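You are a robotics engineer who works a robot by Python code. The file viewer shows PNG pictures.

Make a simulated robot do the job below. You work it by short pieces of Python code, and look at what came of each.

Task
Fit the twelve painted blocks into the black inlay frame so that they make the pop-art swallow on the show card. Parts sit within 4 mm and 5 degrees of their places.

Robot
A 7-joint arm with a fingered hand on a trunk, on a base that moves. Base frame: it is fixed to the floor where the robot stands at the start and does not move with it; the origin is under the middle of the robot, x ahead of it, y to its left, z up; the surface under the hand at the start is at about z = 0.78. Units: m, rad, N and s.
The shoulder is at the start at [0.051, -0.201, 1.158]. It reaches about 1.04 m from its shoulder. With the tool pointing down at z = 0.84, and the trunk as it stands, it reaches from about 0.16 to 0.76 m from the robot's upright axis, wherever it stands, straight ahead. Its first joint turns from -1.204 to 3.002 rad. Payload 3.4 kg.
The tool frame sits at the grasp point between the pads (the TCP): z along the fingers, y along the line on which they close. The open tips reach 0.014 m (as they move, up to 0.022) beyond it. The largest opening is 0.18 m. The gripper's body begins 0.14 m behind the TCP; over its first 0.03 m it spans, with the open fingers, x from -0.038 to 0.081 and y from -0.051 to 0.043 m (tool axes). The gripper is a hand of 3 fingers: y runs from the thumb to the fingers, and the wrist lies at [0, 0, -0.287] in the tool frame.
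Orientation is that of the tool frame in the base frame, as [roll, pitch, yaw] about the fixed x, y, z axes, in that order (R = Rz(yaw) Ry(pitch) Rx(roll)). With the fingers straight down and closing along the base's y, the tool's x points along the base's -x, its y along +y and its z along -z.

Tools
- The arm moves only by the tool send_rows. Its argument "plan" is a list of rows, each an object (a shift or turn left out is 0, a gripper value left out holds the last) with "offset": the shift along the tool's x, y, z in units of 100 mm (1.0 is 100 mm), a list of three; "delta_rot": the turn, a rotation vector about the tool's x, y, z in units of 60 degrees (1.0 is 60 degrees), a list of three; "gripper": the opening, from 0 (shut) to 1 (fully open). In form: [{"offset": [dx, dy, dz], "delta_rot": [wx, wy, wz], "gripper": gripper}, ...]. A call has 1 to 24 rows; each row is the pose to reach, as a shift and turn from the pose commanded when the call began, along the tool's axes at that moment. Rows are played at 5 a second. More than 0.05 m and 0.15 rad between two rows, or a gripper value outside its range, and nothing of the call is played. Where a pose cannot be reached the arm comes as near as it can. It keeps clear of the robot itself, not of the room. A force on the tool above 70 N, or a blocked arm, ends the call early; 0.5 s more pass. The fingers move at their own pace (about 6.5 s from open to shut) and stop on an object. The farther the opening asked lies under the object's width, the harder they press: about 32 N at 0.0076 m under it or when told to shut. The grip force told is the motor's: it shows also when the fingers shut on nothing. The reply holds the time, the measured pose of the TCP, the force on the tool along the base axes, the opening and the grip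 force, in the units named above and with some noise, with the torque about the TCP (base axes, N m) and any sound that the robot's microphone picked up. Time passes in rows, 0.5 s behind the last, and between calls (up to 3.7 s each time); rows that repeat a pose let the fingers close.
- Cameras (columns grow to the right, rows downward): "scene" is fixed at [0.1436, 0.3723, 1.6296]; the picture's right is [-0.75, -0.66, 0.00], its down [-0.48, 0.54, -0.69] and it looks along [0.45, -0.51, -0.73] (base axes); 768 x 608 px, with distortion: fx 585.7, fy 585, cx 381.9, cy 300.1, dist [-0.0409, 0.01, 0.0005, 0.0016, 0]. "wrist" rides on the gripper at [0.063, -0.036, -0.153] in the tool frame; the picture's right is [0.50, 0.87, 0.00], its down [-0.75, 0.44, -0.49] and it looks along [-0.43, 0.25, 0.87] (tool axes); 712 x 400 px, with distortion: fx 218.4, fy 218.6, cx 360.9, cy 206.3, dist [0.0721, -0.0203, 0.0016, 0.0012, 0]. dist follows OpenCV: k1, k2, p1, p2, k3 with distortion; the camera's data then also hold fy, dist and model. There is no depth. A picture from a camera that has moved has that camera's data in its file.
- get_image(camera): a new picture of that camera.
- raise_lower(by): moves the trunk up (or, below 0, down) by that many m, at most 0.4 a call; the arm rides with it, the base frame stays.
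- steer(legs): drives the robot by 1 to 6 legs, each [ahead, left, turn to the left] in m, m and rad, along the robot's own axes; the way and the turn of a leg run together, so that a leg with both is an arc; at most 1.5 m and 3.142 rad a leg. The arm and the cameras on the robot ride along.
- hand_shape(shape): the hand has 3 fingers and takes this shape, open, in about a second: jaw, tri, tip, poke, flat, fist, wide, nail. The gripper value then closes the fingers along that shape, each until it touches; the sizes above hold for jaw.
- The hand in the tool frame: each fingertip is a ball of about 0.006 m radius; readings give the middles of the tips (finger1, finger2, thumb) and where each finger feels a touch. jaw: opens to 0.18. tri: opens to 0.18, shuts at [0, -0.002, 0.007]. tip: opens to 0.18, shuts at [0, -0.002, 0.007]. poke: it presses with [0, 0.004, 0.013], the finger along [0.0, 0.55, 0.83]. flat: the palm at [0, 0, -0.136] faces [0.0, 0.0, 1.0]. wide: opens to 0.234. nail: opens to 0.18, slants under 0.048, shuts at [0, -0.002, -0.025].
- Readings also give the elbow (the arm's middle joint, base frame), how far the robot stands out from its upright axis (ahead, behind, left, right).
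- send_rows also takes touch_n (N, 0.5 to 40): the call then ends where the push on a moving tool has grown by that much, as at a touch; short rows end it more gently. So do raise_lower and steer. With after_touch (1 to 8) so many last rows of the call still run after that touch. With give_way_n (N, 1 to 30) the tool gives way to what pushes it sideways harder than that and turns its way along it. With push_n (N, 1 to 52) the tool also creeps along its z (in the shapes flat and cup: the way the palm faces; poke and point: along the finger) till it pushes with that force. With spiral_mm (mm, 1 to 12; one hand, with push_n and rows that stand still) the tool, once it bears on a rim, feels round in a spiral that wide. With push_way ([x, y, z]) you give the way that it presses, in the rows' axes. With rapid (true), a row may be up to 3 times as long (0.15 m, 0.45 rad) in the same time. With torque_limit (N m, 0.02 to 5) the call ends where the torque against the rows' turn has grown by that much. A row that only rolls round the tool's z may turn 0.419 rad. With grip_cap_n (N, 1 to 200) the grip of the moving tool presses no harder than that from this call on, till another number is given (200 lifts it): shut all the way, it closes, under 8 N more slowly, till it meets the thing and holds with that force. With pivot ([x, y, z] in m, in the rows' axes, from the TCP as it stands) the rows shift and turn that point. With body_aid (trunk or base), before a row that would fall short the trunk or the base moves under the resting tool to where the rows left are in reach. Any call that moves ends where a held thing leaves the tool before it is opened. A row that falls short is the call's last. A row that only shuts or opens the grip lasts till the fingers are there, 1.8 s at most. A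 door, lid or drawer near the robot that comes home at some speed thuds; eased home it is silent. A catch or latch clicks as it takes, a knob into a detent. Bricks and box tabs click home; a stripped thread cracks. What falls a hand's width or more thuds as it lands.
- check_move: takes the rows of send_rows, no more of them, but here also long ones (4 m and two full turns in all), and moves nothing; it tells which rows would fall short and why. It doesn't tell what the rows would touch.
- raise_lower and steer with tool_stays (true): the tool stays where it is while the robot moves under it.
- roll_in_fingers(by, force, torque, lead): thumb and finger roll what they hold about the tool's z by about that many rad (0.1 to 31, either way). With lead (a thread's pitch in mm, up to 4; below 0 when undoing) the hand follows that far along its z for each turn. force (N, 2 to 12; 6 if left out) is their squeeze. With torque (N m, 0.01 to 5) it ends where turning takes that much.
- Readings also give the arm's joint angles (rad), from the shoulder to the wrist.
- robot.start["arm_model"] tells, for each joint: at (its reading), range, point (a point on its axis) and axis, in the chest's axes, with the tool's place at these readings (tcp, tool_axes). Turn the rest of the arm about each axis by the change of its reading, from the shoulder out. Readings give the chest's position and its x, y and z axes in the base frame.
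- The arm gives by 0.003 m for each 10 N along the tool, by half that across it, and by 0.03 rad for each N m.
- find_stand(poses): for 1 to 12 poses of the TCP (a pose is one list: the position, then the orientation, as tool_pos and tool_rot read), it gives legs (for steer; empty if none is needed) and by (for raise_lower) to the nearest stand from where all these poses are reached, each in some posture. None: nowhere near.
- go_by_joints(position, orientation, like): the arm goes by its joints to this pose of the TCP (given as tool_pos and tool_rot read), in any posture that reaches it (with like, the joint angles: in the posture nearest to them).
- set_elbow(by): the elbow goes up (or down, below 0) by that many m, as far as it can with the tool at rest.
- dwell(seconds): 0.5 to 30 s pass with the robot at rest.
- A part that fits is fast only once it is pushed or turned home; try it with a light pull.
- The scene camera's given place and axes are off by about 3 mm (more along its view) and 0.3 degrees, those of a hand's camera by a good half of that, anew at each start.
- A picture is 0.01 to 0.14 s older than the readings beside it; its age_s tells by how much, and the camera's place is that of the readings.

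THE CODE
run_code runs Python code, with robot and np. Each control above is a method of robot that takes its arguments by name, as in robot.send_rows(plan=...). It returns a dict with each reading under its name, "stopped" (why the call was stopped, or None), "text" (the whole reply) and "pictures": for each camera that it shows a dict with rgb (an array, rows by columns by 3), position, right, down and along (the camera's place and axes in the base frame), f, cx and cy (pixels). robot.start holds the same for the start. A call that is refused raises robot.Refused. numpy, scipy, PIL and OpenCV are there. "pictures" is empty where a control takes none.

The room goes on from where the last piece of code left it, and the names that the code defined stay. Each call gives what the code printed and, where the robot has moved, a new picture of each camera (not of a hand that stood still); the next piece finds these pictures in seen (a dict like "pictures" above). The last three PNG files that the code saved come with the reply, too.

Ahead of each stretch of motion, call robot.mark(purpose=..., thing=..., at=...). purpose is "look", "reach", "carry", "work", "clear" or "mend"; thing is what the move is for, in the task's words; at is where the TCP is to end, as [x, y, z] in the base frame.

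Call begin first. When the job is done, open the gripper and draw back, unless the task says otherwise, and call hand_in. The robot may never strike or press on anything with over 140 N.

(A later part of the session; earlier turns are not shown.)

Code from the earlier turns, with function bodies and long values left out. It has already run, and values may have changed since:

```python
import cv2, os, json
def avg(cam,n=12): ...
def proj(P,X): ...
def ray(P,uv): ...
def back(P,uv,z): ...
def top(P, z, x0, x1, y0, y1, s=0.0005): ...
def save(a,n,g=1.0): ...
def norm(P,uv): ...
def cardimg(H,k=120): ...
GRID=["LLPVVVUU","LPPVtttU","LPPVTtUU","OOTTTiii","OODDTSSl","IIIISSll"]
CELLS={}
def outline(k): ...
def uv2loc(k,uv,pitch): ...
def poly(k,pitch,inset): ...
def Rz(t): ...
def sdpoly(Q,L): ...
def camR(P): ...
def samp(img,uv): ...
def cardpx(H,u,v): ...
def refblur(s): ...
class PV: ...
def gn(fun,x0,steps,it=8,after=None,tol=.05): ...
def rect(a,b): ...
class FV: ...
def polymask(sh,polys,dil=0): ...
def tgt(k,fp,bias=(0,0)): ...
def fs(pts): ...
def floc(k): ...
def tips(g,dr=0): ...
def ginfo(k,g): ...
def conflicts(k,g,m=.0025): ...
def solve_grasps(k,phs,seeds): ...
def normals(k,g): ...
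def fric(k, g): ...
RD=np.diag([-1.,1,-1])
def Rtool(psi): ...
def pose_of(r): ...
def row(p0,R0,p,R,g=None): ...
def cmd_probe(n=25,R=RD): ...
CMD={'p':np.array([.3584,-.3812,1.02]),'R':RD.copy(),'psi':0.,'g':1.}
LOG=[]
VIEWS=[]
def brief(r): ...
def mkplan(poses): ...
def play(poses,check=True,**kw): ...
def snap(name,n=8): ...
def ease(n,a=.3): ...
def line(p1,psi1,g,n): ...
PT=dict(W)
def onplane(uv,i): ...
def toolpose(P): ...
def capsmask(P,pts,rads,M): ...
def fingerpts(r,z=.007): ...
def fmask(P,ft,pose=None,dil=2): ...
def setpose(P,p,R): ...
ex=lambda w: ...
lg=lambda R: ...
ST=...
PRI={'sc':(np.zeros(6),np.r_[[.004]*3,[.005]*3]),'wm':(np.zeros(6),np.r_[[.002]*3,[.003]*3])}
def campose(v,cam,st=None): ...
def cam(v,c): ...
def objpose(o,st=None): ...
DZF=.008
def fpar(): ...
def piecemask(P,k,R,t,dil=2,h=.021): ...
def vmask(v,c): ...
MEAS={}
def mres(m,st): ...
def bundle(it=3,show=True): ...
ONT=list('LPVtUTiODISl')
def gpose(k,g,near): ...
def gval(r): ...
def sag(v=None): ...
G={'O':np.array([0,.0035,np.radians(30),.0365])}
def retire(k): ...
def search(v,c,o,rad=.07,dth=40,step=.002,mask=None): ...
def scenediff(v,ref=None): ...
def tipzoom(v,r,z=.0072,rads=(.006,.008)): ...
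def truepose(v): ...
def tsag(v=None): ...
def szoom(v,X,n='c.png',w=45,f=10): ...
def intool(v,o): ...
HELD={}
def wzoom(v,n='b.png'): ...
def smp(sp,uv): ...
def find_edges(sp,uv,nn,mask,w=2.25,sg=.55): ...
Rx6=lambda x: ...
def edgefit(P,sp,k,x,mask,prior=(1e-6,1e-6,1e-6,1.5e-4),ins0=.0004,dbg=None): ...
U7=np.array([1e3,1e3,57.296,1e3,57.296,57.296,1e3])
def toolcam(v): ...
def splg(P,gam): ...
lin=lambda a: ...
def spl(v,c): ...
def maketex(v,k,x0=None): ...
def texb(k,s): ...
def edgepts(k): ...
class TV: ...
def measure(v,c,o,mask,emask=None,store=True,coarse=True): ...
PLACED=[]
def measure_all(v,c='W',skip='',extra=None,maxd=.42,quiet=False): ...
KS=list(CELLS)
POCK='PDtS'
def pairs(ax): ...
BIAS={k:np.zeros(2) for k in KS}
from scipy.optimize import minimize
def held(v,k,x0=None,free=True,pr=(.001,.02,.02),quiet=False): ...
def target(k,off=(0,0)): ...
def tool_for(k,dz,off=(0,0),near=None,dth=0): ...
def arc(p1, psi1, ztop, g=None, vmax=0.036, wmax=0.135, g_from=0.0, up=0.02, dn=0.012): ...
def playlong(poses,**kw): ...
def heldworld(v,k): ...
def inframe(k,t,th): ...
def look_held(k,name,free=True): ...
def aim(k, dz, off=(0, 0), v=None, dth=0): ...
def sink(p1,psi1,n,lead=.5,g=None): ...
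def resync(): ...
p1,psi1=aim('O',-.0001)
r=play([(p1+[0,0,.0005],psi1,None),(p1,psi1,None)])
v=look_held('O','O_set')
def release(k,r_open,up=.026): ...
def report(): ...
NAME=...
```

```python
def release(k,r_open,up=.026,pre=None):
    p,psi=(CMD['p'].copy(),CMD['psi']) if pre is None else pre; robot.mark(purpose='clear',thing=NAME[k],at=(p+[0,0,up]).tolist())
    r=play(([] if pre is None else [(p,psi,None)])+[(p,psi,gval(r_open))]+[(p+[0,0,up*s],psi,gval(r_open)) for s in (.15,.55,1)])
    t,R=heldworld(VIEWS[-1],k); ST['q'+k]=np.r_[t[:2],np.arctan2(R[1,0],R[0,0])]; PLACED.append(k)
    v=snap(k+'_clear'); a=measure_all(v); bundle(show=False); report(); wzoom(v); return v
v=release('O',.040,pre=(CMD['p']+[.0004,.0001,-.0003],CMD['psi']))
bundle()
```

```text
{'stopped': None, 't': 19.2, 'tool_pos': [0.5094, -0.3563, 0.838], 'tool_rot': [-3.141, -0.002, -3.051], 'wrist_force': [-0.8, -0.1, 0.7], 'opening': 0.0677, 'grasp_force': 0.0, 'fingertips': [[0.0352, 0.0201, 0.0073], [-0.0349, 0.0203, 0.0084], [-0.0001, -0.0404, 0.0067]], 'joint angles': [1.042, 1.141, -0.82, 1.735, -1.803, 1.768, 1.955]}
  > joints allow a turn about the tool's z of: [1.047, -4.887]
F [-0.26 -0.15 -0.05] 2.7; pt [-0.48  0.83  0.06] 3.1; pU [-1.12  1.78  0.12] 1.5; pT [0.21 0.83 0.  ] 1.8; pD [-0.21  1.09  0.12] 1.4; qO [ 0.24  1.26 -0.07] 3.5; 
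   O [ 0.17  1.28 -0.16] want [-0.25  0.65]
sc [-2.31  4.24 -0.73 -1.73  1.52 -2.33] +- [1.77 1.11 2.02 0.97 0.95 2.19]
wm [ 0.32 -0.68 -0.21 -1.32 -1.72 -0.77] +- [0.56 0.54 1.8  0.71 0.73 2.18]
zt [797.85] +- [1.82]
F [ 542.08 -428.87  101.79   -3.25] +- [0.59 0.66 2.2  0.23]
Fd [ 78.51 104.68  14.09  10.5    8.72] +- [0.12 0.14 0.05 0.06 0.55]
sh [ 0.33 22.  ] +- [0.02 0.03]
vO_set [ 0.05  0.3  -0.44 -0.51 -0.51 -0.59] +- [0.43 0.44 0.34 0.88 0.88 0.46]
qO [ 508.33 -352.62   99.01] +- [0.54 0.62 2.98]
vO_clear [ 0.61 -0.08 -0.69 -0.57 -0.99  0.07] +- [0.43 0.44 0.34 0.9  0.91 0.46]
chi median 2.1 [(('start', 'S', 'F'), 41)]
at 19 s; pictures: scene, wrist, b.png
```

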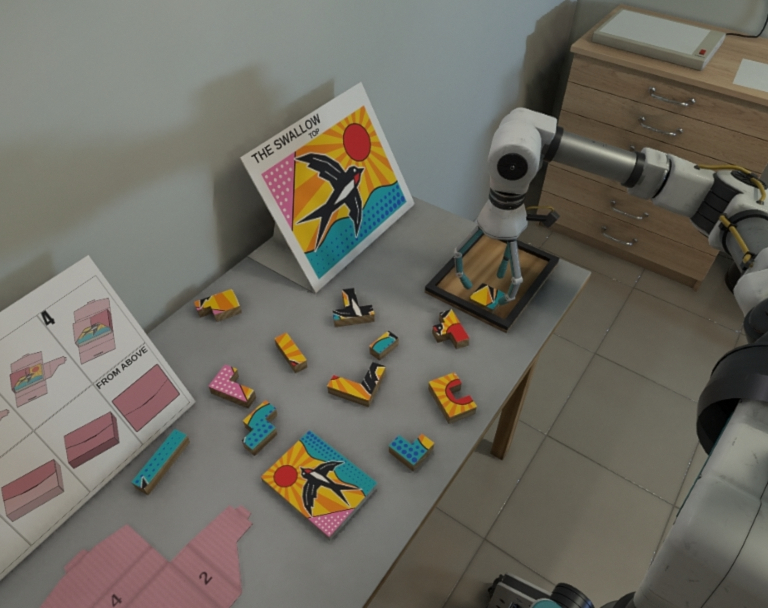

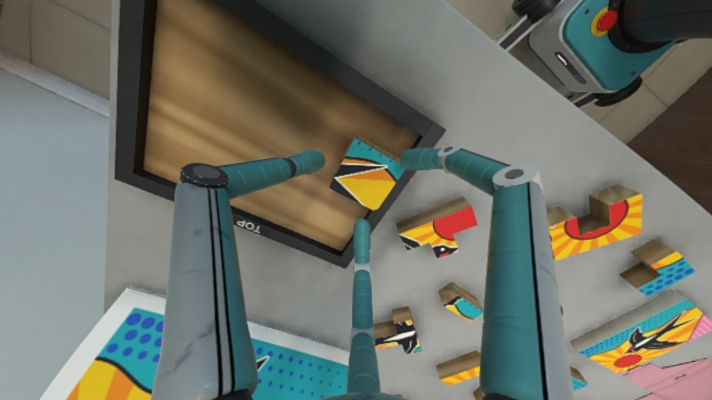

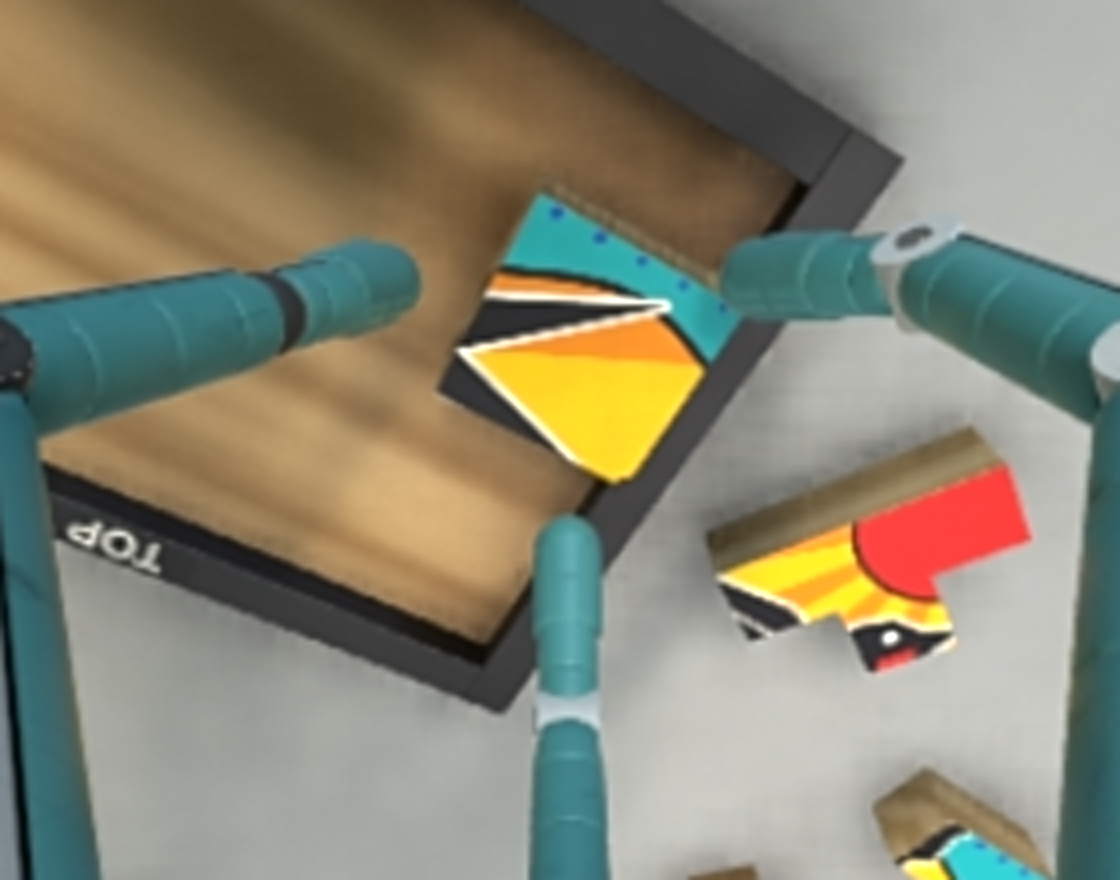

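```python
ST['zt']=np.array([ST['zt'][0],.008]); PRI['zt']=(np.array([.798,.008]),np.array([.01,.0004]))
def objpose(o,st=None):
    st=st or ST; x=st[o]
    if o[0]=='F': return np.r_[x[:2],st['zt'][0]+x[3]],Rz(x[2])
    return np.r_[x[:2],st['zt'][0]+(st['zt'][1] if o[0]=='q' else 0)],Rz(x[2])
_bundle=bundle
def bundle(it=3,show=True):
    global DZF
    _bundle(it,show); DZF=ST['zt'][1]
def framecheck(v,ref=0):
    P=cam(v,'S'); mk=vmask(v,'S')|vmask(VIEWS[ref],'S')|piecemask(P,'O',*objpose('pO_3')[::-1])
    for k in PLACED: mk=mk|piecemask(P,k,*objpose('q'+k)[::-1],dil=3)
    a=measure(v,'S','F',mk,store=False); b=measure(VIEWS[ref],'S','F',mk,store=False)
    if a and b: print('frame moved',((a['x']-b['x'])*U7[:3]).round(2))
framecheck(v)
m=measure(v,'S','qO',vmask(v,'S')); print(m and (inframe('O',m['x'],m['x'][2])*U7[:3]).round(2))
bundle(); report()
for key,m in MEAS.items():
    if key[2]=='F': print(key,(m['dl'][:6]*1e3).round(1),((m['dl'][6:]+m['sh'])*1e3).round(2),round(float((mres(m,ST)**2).sum())))
P=cam(v,'W'); a=cv2.resize(P['rgb'][0:280,100:460],None,fx=4.5,fy=4.5,interpolation=cv2.INTER_CUBIC)*2.2; save(a,'a.png')
```

```text
frame moved [0.32 0.1  0.01]
[ 0.24  0.93 -0.4 ]
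sc [-2.36  4.04 -0.65 -1.49  1.46 -2.3 ] +- [1.77 1.1  2.   0.95 0.94 2.19]
wm [ 0.31 -0.68 -0.19 -1.31 -1.71 -0.74] +- [0.56 0.54 1.78 0.71 0.72 2.18]
zt [797.82   8.13] +- [1.79 0.19]
F [ 542.11 -428.89  101.77   -3.29] +- [0.59 0.66 2.2  0.23]
Fd [ 78.52 104.7   14.1   10.51   8.72] +- [0.12 0.14 0.05 0.06 0.55]
sh [ 0.33 22.  ] +- [0.02 0.03]
vO_set [ 0.05  0.3  -0.44 -0.5  -0.52 -0.59] +- [0.43 0.44 0.34 0.88 0.88 0.46]
qO [ 508.31 -352.68   98.41] +- [0.54 0.62 2.88]
vO_clear [ 0.61 -0.1  -0.68 -0.52 -0.98  0.09] +- [0.43 0.44 0.34 0.9  0.91 0.46]
chi median 2.0 [(('start', 'S', 'F'), 42)]
   O [ 0.11  1.25 -0.19] want [-0.25  0.65]
('start', 'S', 'F') [  6.1 -12.6 -12.9  22.4 -10.1   9.6] [ 78.92 108.15  14.25   9.59   8.4 ] 42
('start', 'W', 'F') [ 10.5  -0.5 -16.2   2.3  -4.7   0.8] [ 81.5  109.18  14.71  10.77   8.87] 5
('way1', 'W', 'F') [ -2.7   1.1   3.3   1.1 -20.6  -0.8] [ 76.24 102.55  14.05   9.87   8.08] 32
('O_hover', 'W', 'F') [ 13.5  28.  -34.3  -0.6   6.    0.8] [92.5  81.07 16.44 12.2   8.62] 6
('O_hover2', 'W', 'F') [  22.     4.8   18.8 -122.6    2.2   -2.6] [102.1  103.91  12.81  22.02  16.99] 12
('O_down', 'W', 'F') [  18.5    9.5   35.  -153.5    4.    -3.4] [93.7  95.37 18.   23.73 18.51] 12
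('O_grip', 'W', 'F') [19.7  9.1 32.7 10.6 -7.   0.3] [88.09 92.44 23.88  9.99  5.52] 10
('O_over', 'W', 'F') [ 0.2 -0.1 -0.7  2.8 -1.7  1.4] [ 78.82 105.19  14.13  10.6    8.78] 7
('O_low', 'W', 'F') [-0.6  0.2  0.8  2.  -1.4  1. ] [ 78.21 104.4   14.05  10.48   8.75] 2
('O_set', 'W', 'F') [-4.1  1.4  7.2  2.1 -1.4  1.1] [ 75.27 100.51  13.52  10.14   8.73] 3
('O_clear', 'W', 'F') [ 0.8 -0.2 -2.   1.8 -0.5  0.6] [ 79.47 106.05  14.3   10.7    8.72] 2
at 19 s; pictures: a.png
```

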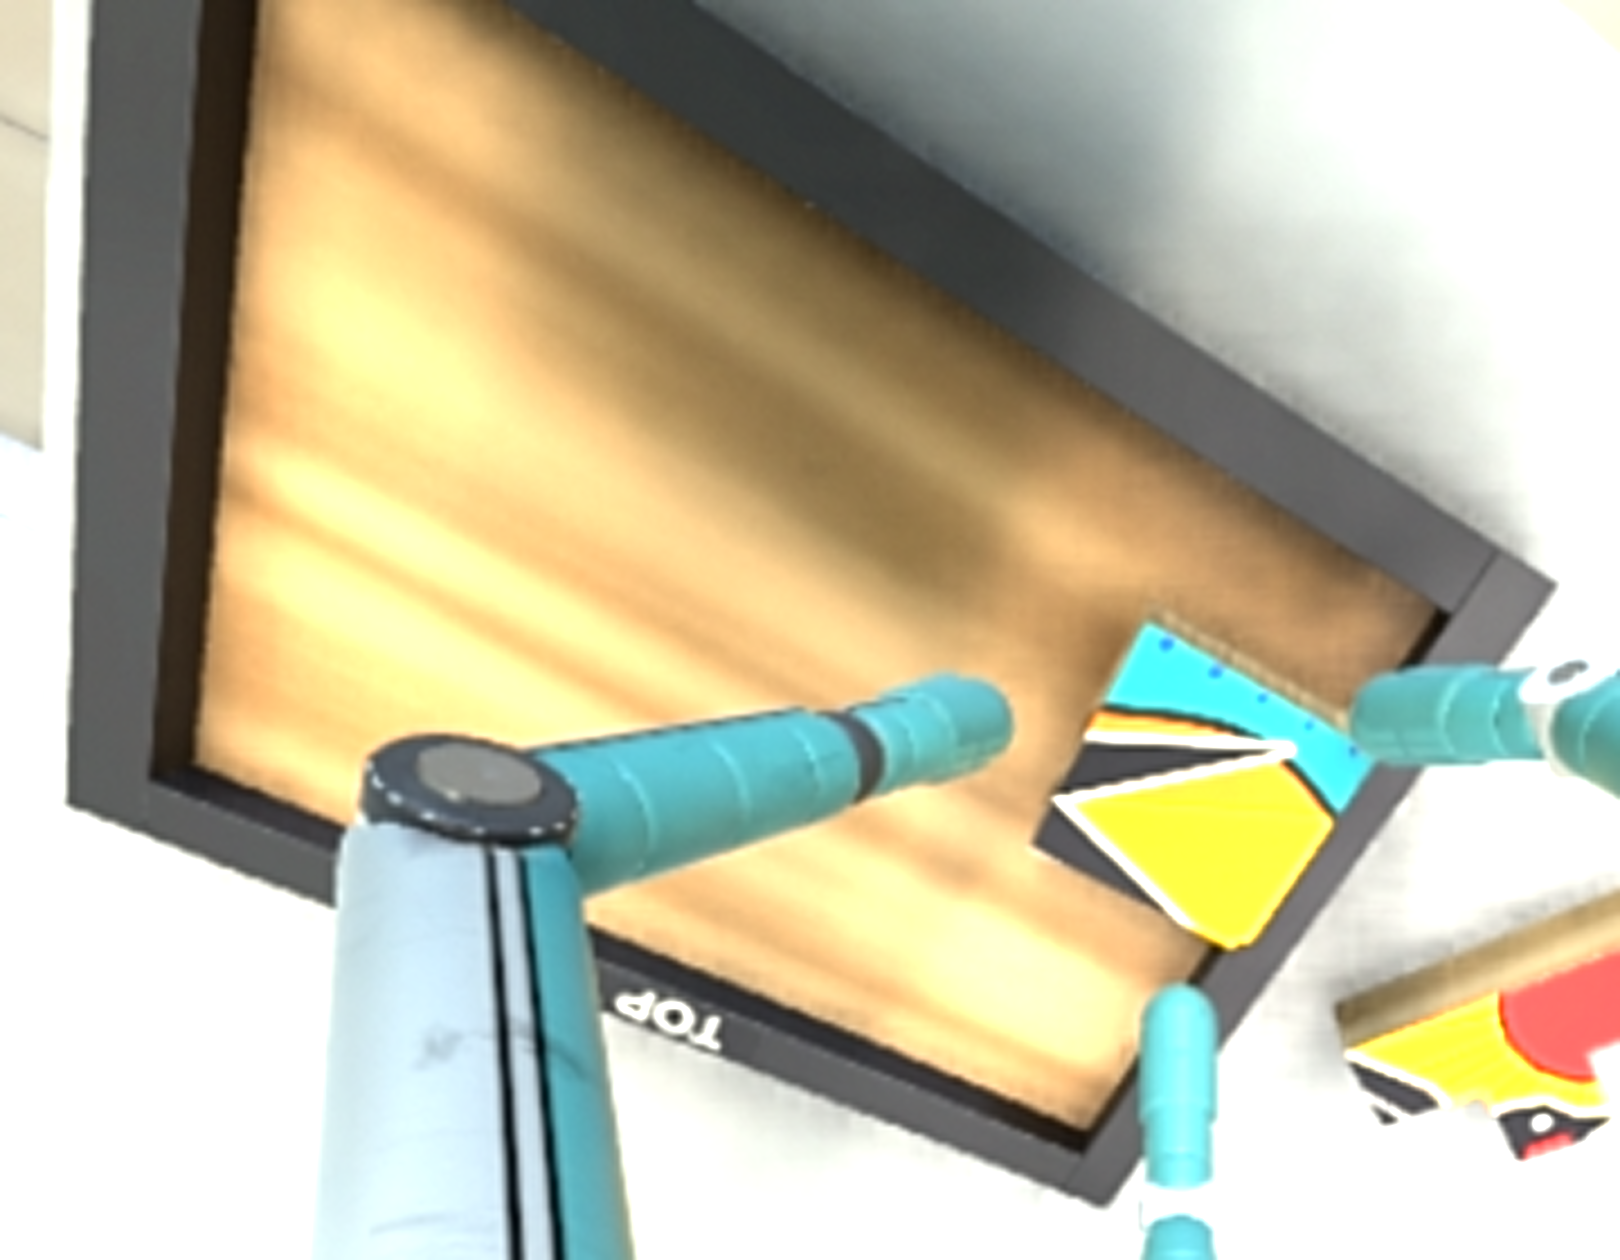

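```python
def gpose(k,g,near):
    # g[2] is the thumb's direction in the block's axes
    x=ST['p'+k]; c=x[:2]+Rz(x[2])[:2,:2]@g[:2]; psi=x[2]+g[2]+np.pi/2
    psi+=np.round((np.radians(near)-psi)/(2*np.pi))*2*np.pi; return c,psi
G['T']=np.array([0,-.0089,np.radians(270),.0245]); NEAR={'T':232}
SAG0=np.array([.0008,-.0005,-.002])
def hover(k,ztop=.86,dr=.008,zh=.028,dry=False):
    c,psi=gpose(k,G[k],NEAR[k]); poses=arc(np.r_[c,ST['zt'][0]+zh]-SAG0,psi,ztop,gval(G[k][3]+dr),wmax=.148)
    t=robot.check_move(plan=mkplan(poses[::-3][::-1]+[(np.r_[c,.804],psi,None)]))['text']; print(len(poses),np.degrees(psi).round(1),t.split('\n')[0])
    if dry or 'every row is in reach' not in t: print(t); return
    robot.mark(purpose='reach',thing=NAME[k],at=[*c,ST['zt'][0]+.004])
    playlong(poses); return look_hover(k)
def look_hover(k,name='_hover'):
    v=snap(k+name); e,x=search(v,'W','p'+k,rad=.08,dth=24); print('search',round(e,1),((x-ST['p'+k])*U7[:3]).round(1))
    if np.linalg.norm((x-ST['p'+k])[:2])>.006: print('MOVED'); return v
    measure_all(v); bundle(show=False); a=maketex(v,k); measure_all(v,quiet=True); bundle(show=False); save(a,'a.png',1.3); wzoom(v)
    print('sag',(np.r_[tsag()]*1e3).round(1)); return v
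v=hover('T')
```

```text
38 232.4 would fall short: row 10, 11, 12, 13, 14 (row 10: joint 6, 7 at its end (1 is at the shoulder); short by 0.009 m and 1.798 rad; another posture of the arm reaches the last pose; with body_aid the robot looks for a place from which the rows are in reach)
would fall short: row 10, 11, 12, 13, 14 (row 10: joint 6, 7 at its end (1 is at the shoulder); short by 0.009 m and 1.798 rad; another posture of the arm reaches the last pose; with body_aid the robot looks for a place from which the rows are in reach)
fingertips at the last pose, as now bent (base frame): [[0.722, -0.142, 0.796], [0.68, -0.197, 0.796], [0.654, -0.133, 0.796]]
at 19 s; pictures: scene, wrist
```

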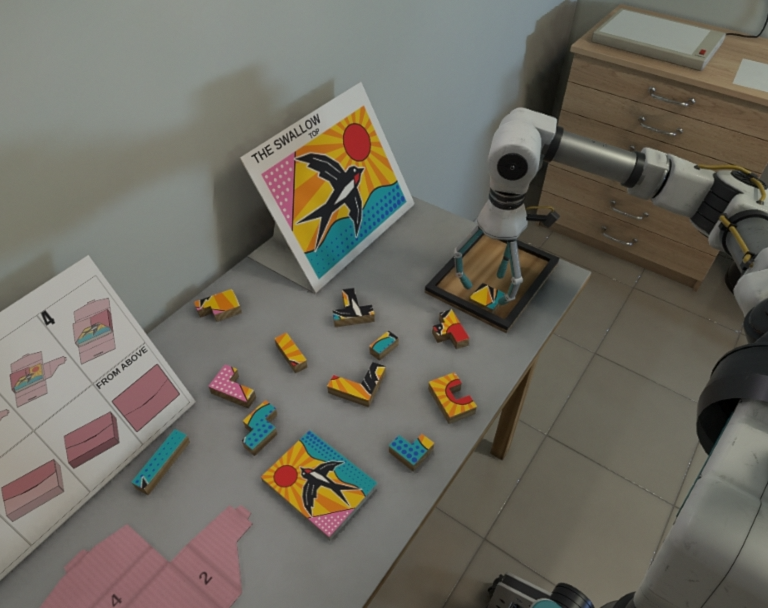

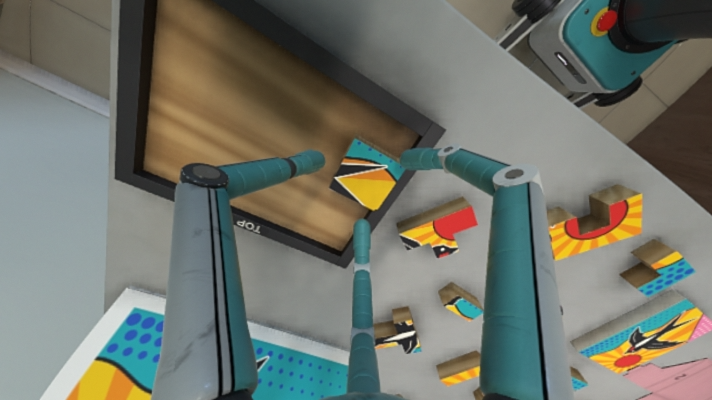

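```python
def mkplan(poses):
    o=[]
    for p,psi,g in poses:
        d=row(CMD['p'],CMD['R'],p,Rtool(psi),g); d['delta_rot']=[0.,0.,float(-(psi-CMD['psi'])/(np.pi/3))]; o.append(d)
    return o
v=hover('T')
```

```text
38 232.4 every row is in reach
{'stopped': None, 't': 23.6, 'tool_pos': [0.5924, -0.2605, 0.8603], 'tool_rot': [3.137, 0.002, -1.129], 'wrist_force': [0.2, 0.8, 0.5], 'opening': 0.0508, 'grasp_force': 0.0, 'fingertips': [[0.0284, 0.0156, 0.0076], [-0.028, 0.0153, 0.0072], [-0.0002, -0.0319, 0.008]], 'joint angles': [1.292, 0.836, -0.997, 1.504, -1.857, 1.829, 0.117]}
  > joints allow a turn about the tool's z of: [2.967, -3.142]
{'stopped': None, 't': 28.0, 'tool_pos': [0.6856, -0.1559, 0.8271], 'tool_rot': [-3.141, -0.005, 0.915], 'wrist_force': [0.1, 0.3, -0.3], 'opening': 0.0508, 'grasp_force': 0.1, 'fingertips': [[0.0284, 0.0156, 0.0076], [-0.028, 0.0153, 0.0072], [-0.0002, -0.0319, 0.008]], 'joint angles': [1.44, 0.515, -1.213, 1.107, -1.868, 1.682, -1.95]}
  > joints allow a turn about the tool's z of: [5.061, -1.047]
search 35.7 [2. 0. 0.]
pV [-0.    0.18 -0.2 ] 1.4; pU [-0.   -0.03  0.03] 1.4; pT [0.83 0.25 0.2 ] 1.4; qO [ 0.16 -0.16 -0.27] 4.7; 
   edges [(39, -0.1), (28, 0.06), (50, -0.04), (5, -0.38), (25, 0.04), (68, 0.08), (24, 0.06), (18, -0.01)]
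tex T [-0.11  0.1  -0.08  0.    0.   -0.    0.25]

sag [ 1.2  1.1 -0.8  3.3 -2.8 -0.1]
at 28 s; pictures: scene, wrist, a.png, b.png
```

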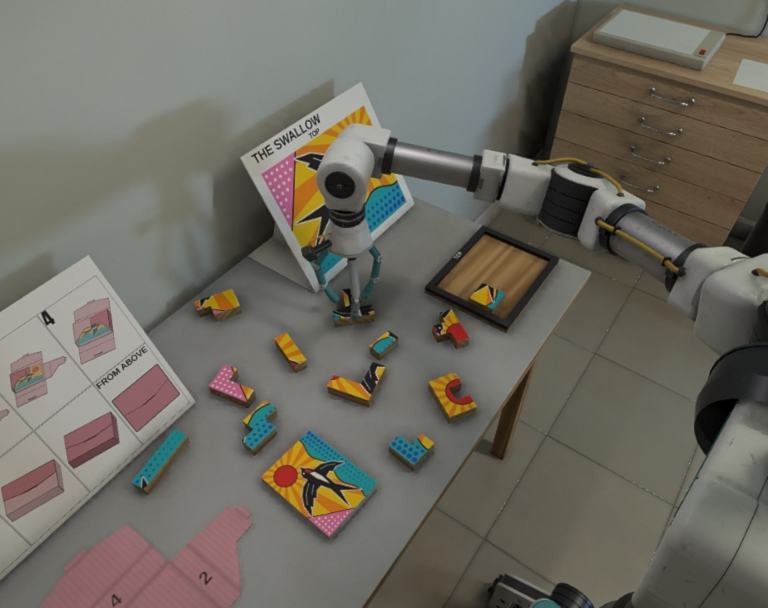

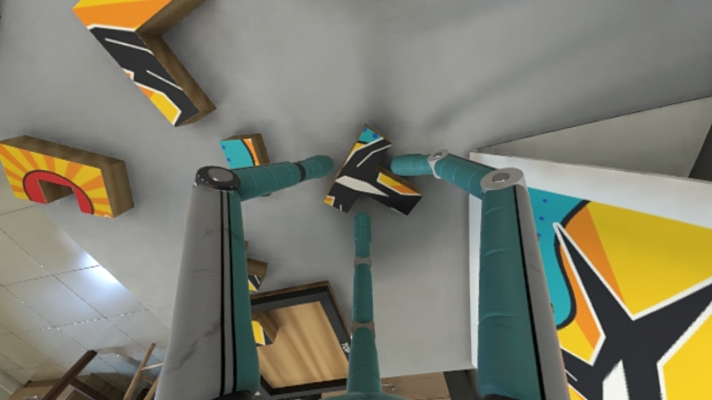

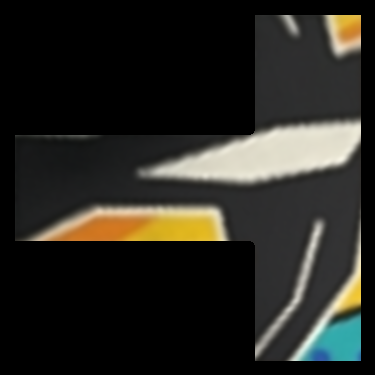

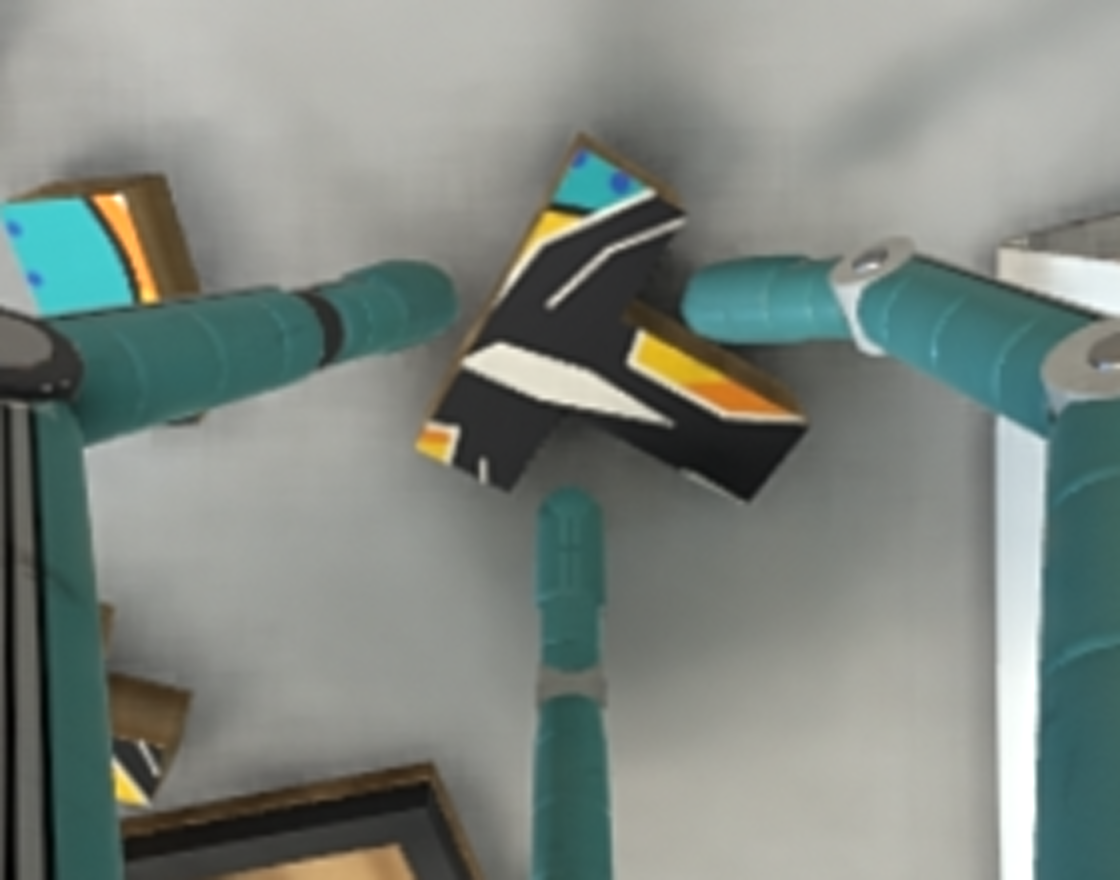

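```python
def grab(k,dz=.0042,dr=.0065,cap=6,pre=(0,0)):
    c,psi=gpose(k,G[k],NEAR[k]); dp,drt=tsag(); p=np.r_[c,ST['zt'][0]+dz]-dp; psi-=drt[2]; sh=Rz(ST['p'+k][2])@np.r_[pre,0]
    r=play(sink(p+sh,psi,4,.5,gval(G[k][3]+dr))+[(p,psi,gval(G[k][3]-.007))]*2,grip_cap_n=cap)
    return look_grip(k)
def look_grip(k,name='_grip'):
    v=snap(k+name); measure_all(v,skip=k,extra=piecemask(cam(v,'W'),k,*objpose('p'+k)[::-1],dil=10),quiet=True); bundle(show=False); print('sag',(np.r_[tsag()]*1e3).round(1))
    x0=intool(v,'p'+k); print('was ',k,(x0*U7[:6]).round(2)); held(v,k,x0); HELD[k]=held(v,k,x0,free=False); WAS[k]=x0; wzoom(v); return v
WAS={}
framecheck(v)
v=grab('T',dz=.002)
```

```text
frame moved [0.24 0.01 0.05]
{'stopped': None, 't': 30.3, 'tool_pos': [0.685, -0.1569, 0.8002], 'tool_rot': [-3.141, -0.005, 0.915], 'wrist_force': [-0.1, -0.8, 0.2], 'opening': 0.0315, 'grasp_force': 6.5, 'fingertips': [[0.0176, 0.011, 0.0072], [-0.017, 0.0106, 0.0071], [0.0003, -0.0225, 0.0072]], 'joint angles': [1.405, 0.518, -1.225, 1.101, -1.88, 1.639, -1.955]}
  > mean force: [-0.51, 0.02, 0.39]
  > touch: [[0.0155, 0.0094, 0.0071], [-0.0146, 0.0071, 0.007], [0.0001, -0.0191, 0.0069]]
  > joints allow a turn about the tool's z of: [5.236, -1.047]

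sag [ 0.5  0.5 -1.7  4.5 -2.4 -1.1]
was  T [-0.84  9.26  0.04 -1.06  0.05 -0.29]
held T [-0.81  9.98 -0.59  0.14 -0.27  0.24] 2.4
held T [-0.33 10.24 -0.55 -1.06  0.05 -0.29] 4.9
at 30 s; pictures: scene, wrist, b.png
```

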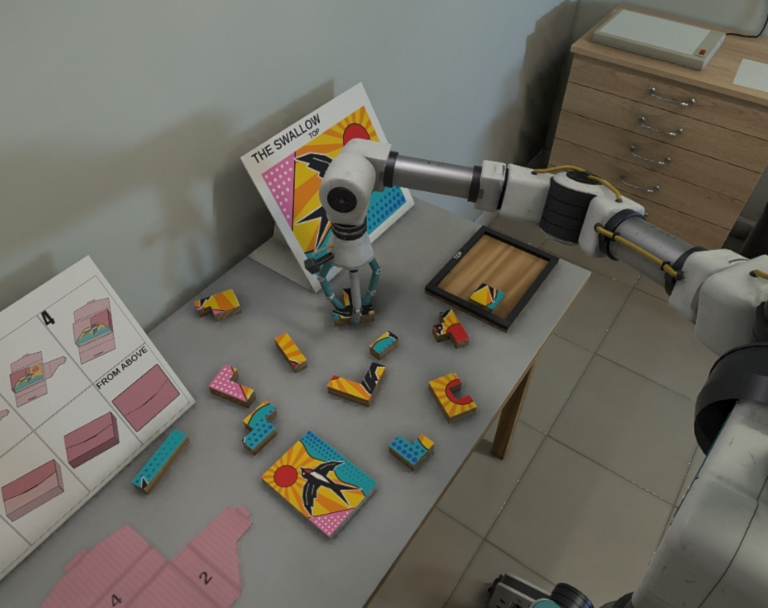

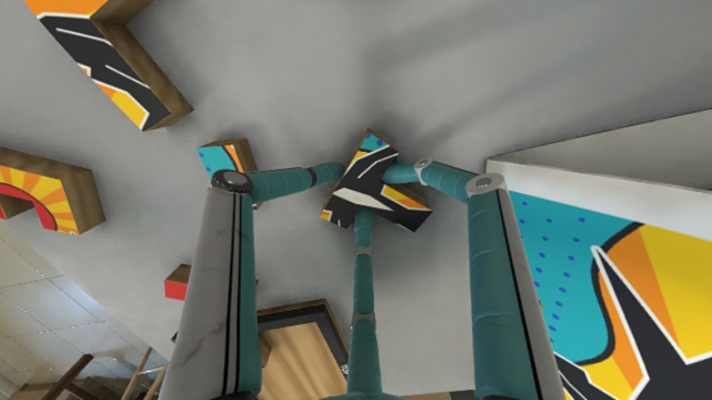

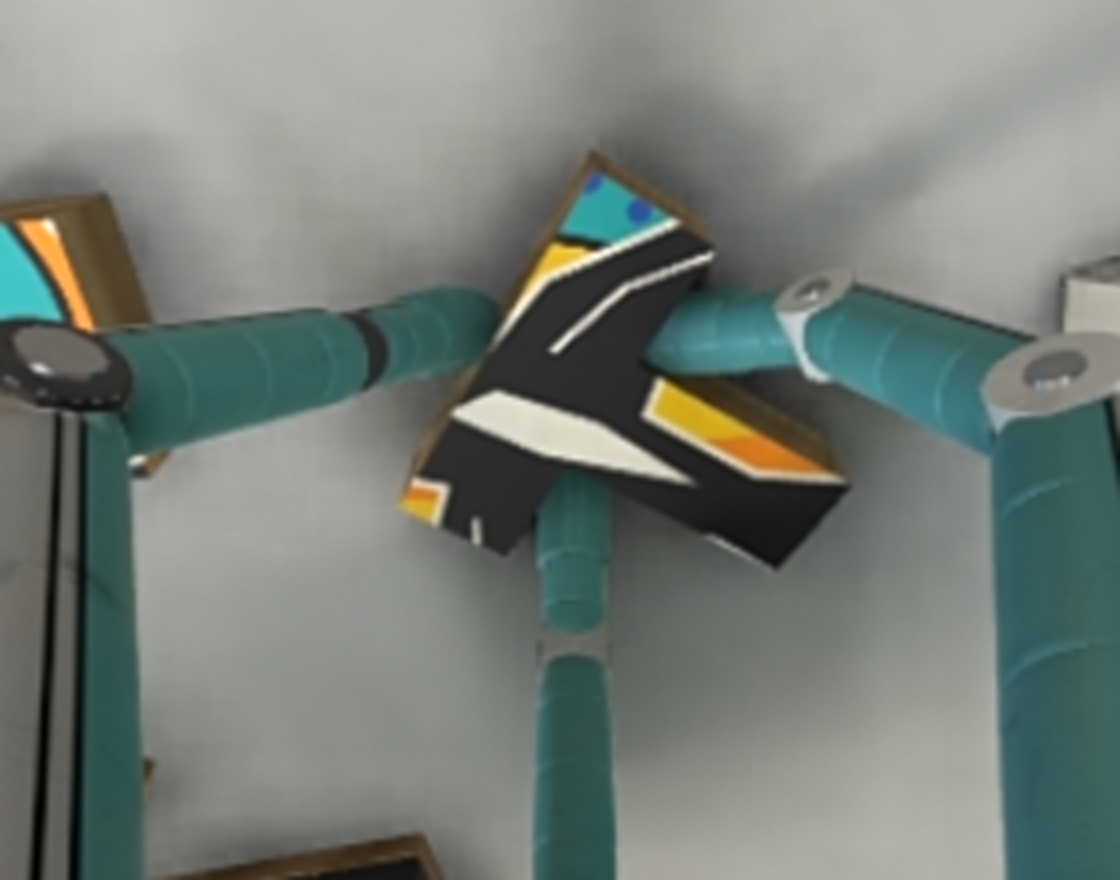

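```python
def replan():
    for ax in (0,1):
        pr=pairs(ax); fx={k:-inframe(k,ST['q'+k],0)[1-ax]*1e3 for k in PLACED}
        val=lambda d,k:0 if k=='#' else fx.get(k,d[KS.index(k)])
        gap=lambda d:np.array([(.95 if '#' in (a,b) else .7)+val(d,b)-val(d,a) for a,b in pr])
        wt=np.array([3. if (a in POCK or b in POCK) else .8 if '#' in (a,b) else 1.3 for a,b in pr])
        d=minimize(lambda d:(wt*np.exp(-gap(d)/.5)).sum(),np.zeros(12)).x
        for k in KS:
            if k not in PLACED: BIAS[k][1-ax]=-d[KS.index(k)]*1e-3
        print(' '.join('%s%s:%.1f'%(a,b,g) for (a,b),g in zip(pr,gap(d))))
    print({k:(b*1e3).round(2).tolist() for k,b in BIAS.items() if k not in PLACED})
def carry(k,near,dz=.026,off=(0,0),ztop=.852,sg=np.array([.001,0,-.002])):
    p1,psi1=tool_for(k,dz,off,near); poses=arc(p1-sg,psi1,ztop,wmax=.148)
    t=robot.check_move(plan=mkplan(poses[::-3][::-1]+[(p1-[0,0,dz],psi1,None)]))['text']; print(len(poses),np.degrees(psi1).round(1),t.split('\n')[0])
    if 'every row is in reach' not in t: return
    robot.mark(purpose='carry',thing=NAME[k],at=tool_for(k,0,near=near)[0].tolist())
    if k in ONT: ONT.remove(k)
    playlong(poses); return look_held(k,k+'_over')
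replan(); HELD['T']=held(v,'T')
v=carry('T',6,off=(0,-.0005))
```

```text
#I:0.7 #L:0.2 #O:-0.4 DT:1.2 IS:1.3 LP:0.9 OD:1.2 OT:1.7 PV:0.9 Sl:1.0 TS:1.3 Ti:1.1 Tt:1.3 U#:0.3 VT:0.8 VU:1.7 Vt:1.4 i#:0.8 l#:0.3 tU:1.0
#L:0.3 #P:0.7 #U:0.5 #V:0.2 DI:1.0 I#:0.3 LO:1.3 LP:1.1 OI:1.4 PO:0.9 PT:0.9 S#:0.8 Sl:1.1 TD:1.0 TS:0.9 Ui:1.0 Ut:0.6 VT:1.4 Vt:0.9 iS:1.0 il:1.4 l#:0.4 tT:1.2 tU:0.8 ti:1.1
{'L': [0.63, 0.72], 'P': [0.22, 0.53], 'V': [0.76, 0.34], 'U': [0.47, -0.66], 't': [0.52, -0.35], 'T': [0.04, 0.27], 'i': [0.13, -0.11], 'D': [-0.31, 0.79], 'S': [-0.16, -0.35], 'l': [-0.59, -0.63], 'I': [-0.66, 0.28]}
held T [-0.81  9.98 -0.59  0.14 -0.27  0.24] 2.4
38 6.4 every row is in reach
{'stopped': None, 't': 34.7, 'tool_pos': [0.6125, -0.2933, 0.8517], 'tool_rot': [3.141, -0.001, -0.992], 'wrist_force': [-0.1, 0.9, -0.1], 'opening': 0.0314, 'grasp_force': 6.3, 'fingertips': [[0.0176, 0.0096, 0.0071], [-0.0177, 0.0104, 0.0072], [0.0001, -0.0226, 0.0075]], 'joint angles': [1.307, 0.862, -1.026, 1.421, -1.859, 1.782, -0.115]}
  > touch: [[0.0168, 0.0066, 0.0068], [-0.0165, 0.0073, 0.0075], [0.0003, -0.0194, 0.0068]]
  > joints allow a turn about the tool's z of: [3.142, -2.793]
{'stopped': None, 't': 39.3, 'tool_pos': [0.5306, -0.4367, 0.8336], 'tool_rot': [-3.141, 0.0, -3.028], 'wrist_force': [0.0, 0.3, -0.6], 'opening': 0.0314, 'grasp_force': 5.8, 'fingertips': [[0.0176, 0.0096, 0.0071], [-0.0177, 0.0104, 0.0072], [0.0001, -0.0226, 0.0075]], 'joint angles': [1.063, 1.206, -0.846, 1.548, -1.789, 1.705, 1.707]}
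  > touch: [[0.0173, 0.0075, 0.0068], [-0.016, 0.0065, 0.007], [-0.0007, -0.0204, 0.0069]]
  > joints allow a turn about the tool's z of: [1.222, -4.712]
held T [-0.93  8.64 -0.64  0.14 -0.27  0.24] 6.6
held T [-1.13  8.67 -0.48  0.6   0.51 -0.13] 3.0
F [-1.31  1.36 -0.09] 3.5; pU [-1.26 -0.23  0.11] 1.3; 
sag [ 1.5 -0.3 -2.  -0.6  2.2  1.5] | foot in frame (up,left,deg) [ 0.33 -1.83  0.22] want [0.04 0.27] foot above floor 26.45 tilt [0.49 0.05]
at 39 s; pictures: scene, wrist, b.png
```

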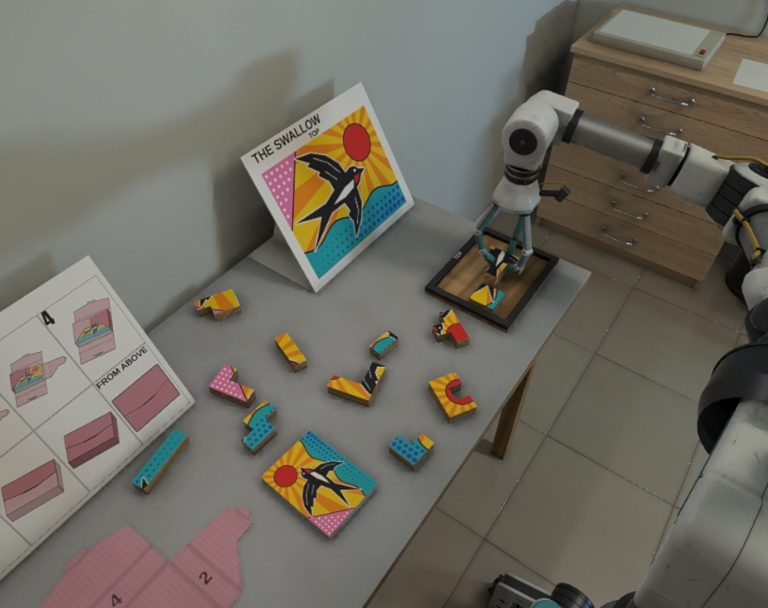

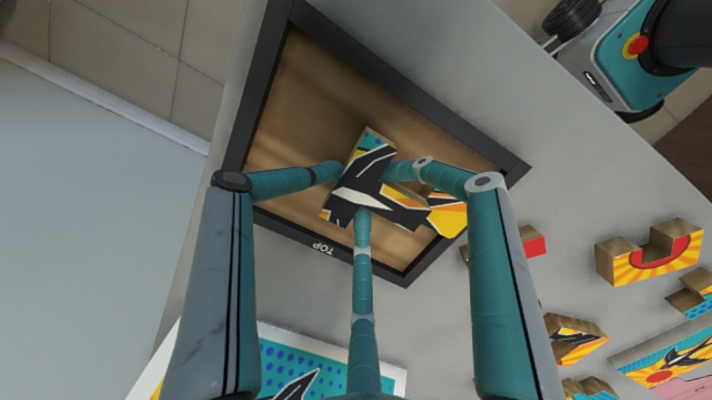

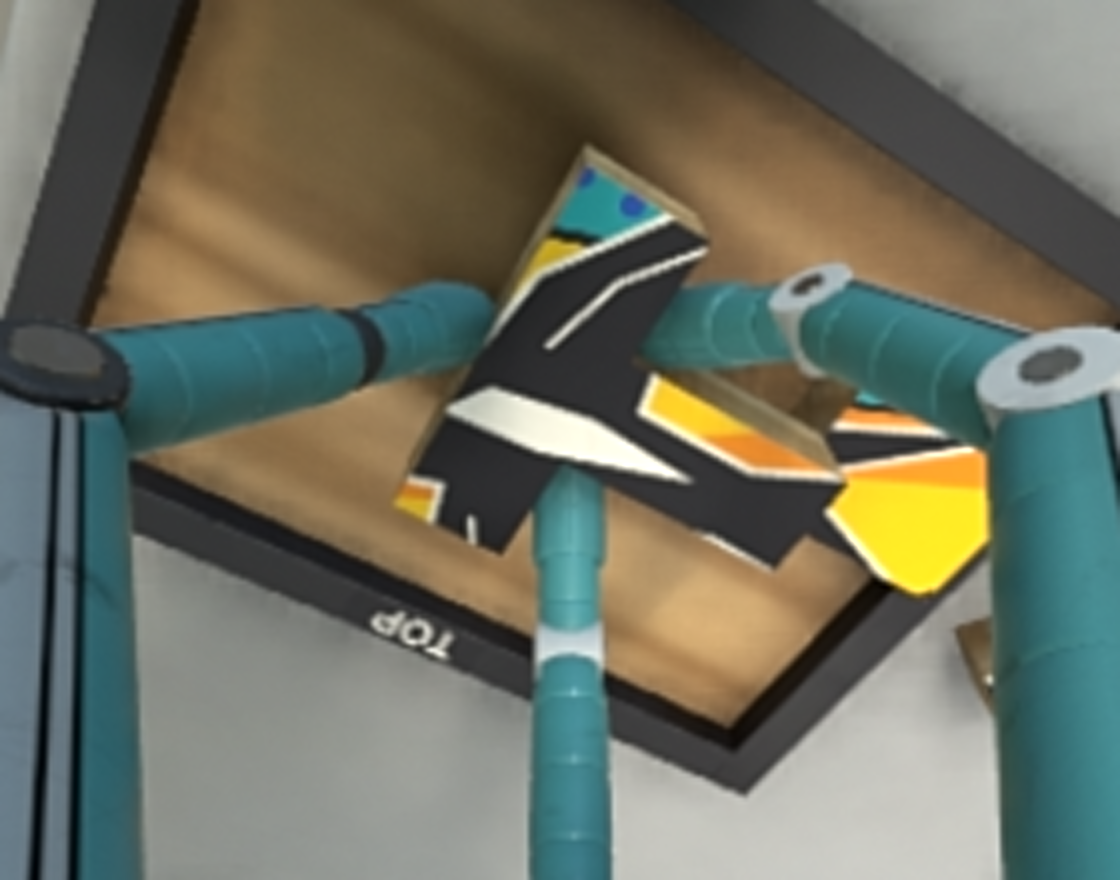

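```python
def lower(k,dz=.0012,off=(0,0),n=5,lead=.6,cap=None,tn=3,name='_low'):
    p1,psi1=aim(k,dz,off); kw={} if cap is None else {'grip_cap_n':cap}
    r=play(sink(p1,psi1,n,lead),touch_n=tn,**kw)
    if r['stopped']: resync()
    return look_held(k,k+name+str(len(VIEWS)))
v=lower('T',cap=3.5)
```

```text
{'stopped': None, 't': 40.9, 'tool_pos': [0.5307, -0.436, 0.8074], 'tool_rot': [-3.141, -0.002, -3.028], 'wrist_force': [-0.4, 0.4, -0.5], 'opening': 0.031, 'grasp_force': 3.4, 'fingertips': [[0.0178, 0.0113, 0.0063], [-0.0177, 0.0104, 0.0072], [0.0001, -0.0226, 0.0075]], 'joint angles': [1.023, 1.199, -0.859, 1.541, -1.803, 1.655, 1.707]}
  > touch: [[0.0176, 0.0063, 0.0071], [-0.0164, 0.0067, 0.0067], [-0.0009, -0.0188, 0.0064]]
  > joints allow a turn about the tool's z of: [1.222, -4.712]
held T [-0.89  9.26 -0.76  0.6   0.51 -0.13] 3.0
held T [-0.73  9.19 -0.89  0.26 -0.17  0.28] 2.9
F [-1.13 -0.06  0.08] 3.3; pU [-1.04  1.33 -0.13] 1.5; qO [-0.73  0.15 -0.18] 2.9; 
sag [ 1.6 -0.8 -1.7 -1.9  2.7  4.6] | foot in frame (up,left,deg) [ 0.42 -0.08 -0.22] want [0.04 0.27] foot above floor 1.2 tilt [-0.31  0.41]
at 41 s; pictures: scene, wrist, b.png
```

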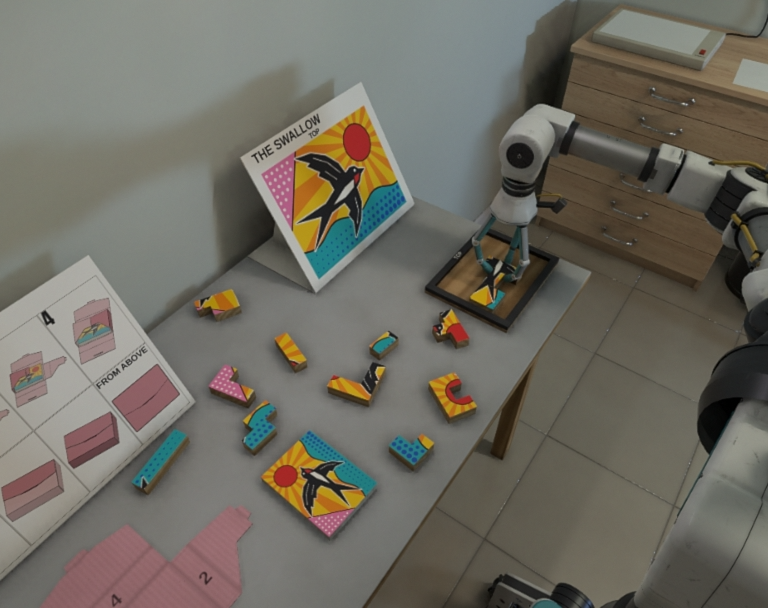

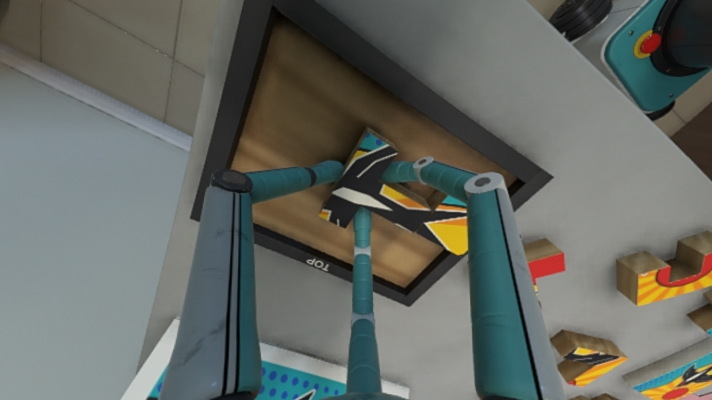

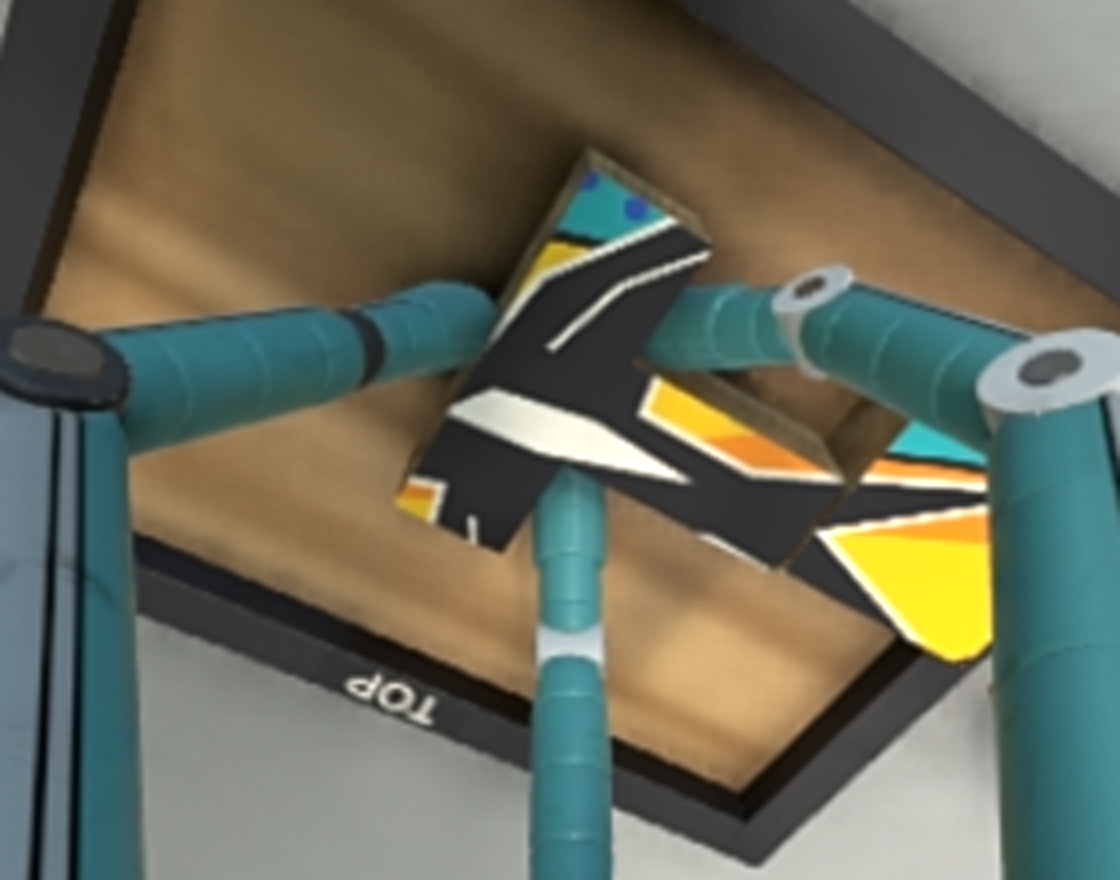

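```python
v=release('T',.029,pre=aim('T',-.0002,(0,-.0004)))
```

```text
{'stopped': None, 't': 43.3, 'tool_pos': [0.5298, -0.4364, 0.8332], 'tool_rot': [-3.141, 0.0, -3.028], 'wrist_force': [0.4, -0.7, -0.2], 'opening': 0.0441, 'grasp_force': 0.0, 'fingertips': [[0.0249, 0.0149, 0.0069], [-0.0247, 0.0134, 0.0068], [-0.0006, -0.029, 0.0078]], 'joint angles': [1.058, 1.204, -0.843, 1.55, -1.791, 1.705, 1.71]}
  > joints allow a turn about the tool's z of: [1.222, -4.712]
F [ 0.07  1.35 -0.21] 3.6; pU [ 0.61 -0.66 -0.01] 1.3; qO [ 0.27  0.51 -0.18] 2.5; qT [ 0.13  1.02 -0.11] 2.6; 
   O [ 0.27  1.1  -0.39] want [-0.25  0.65]
   T [ 0.74  0.03 -0.24] want [0.04 0.27]
at 43 s; pictures: scene, wrist, b.png
```

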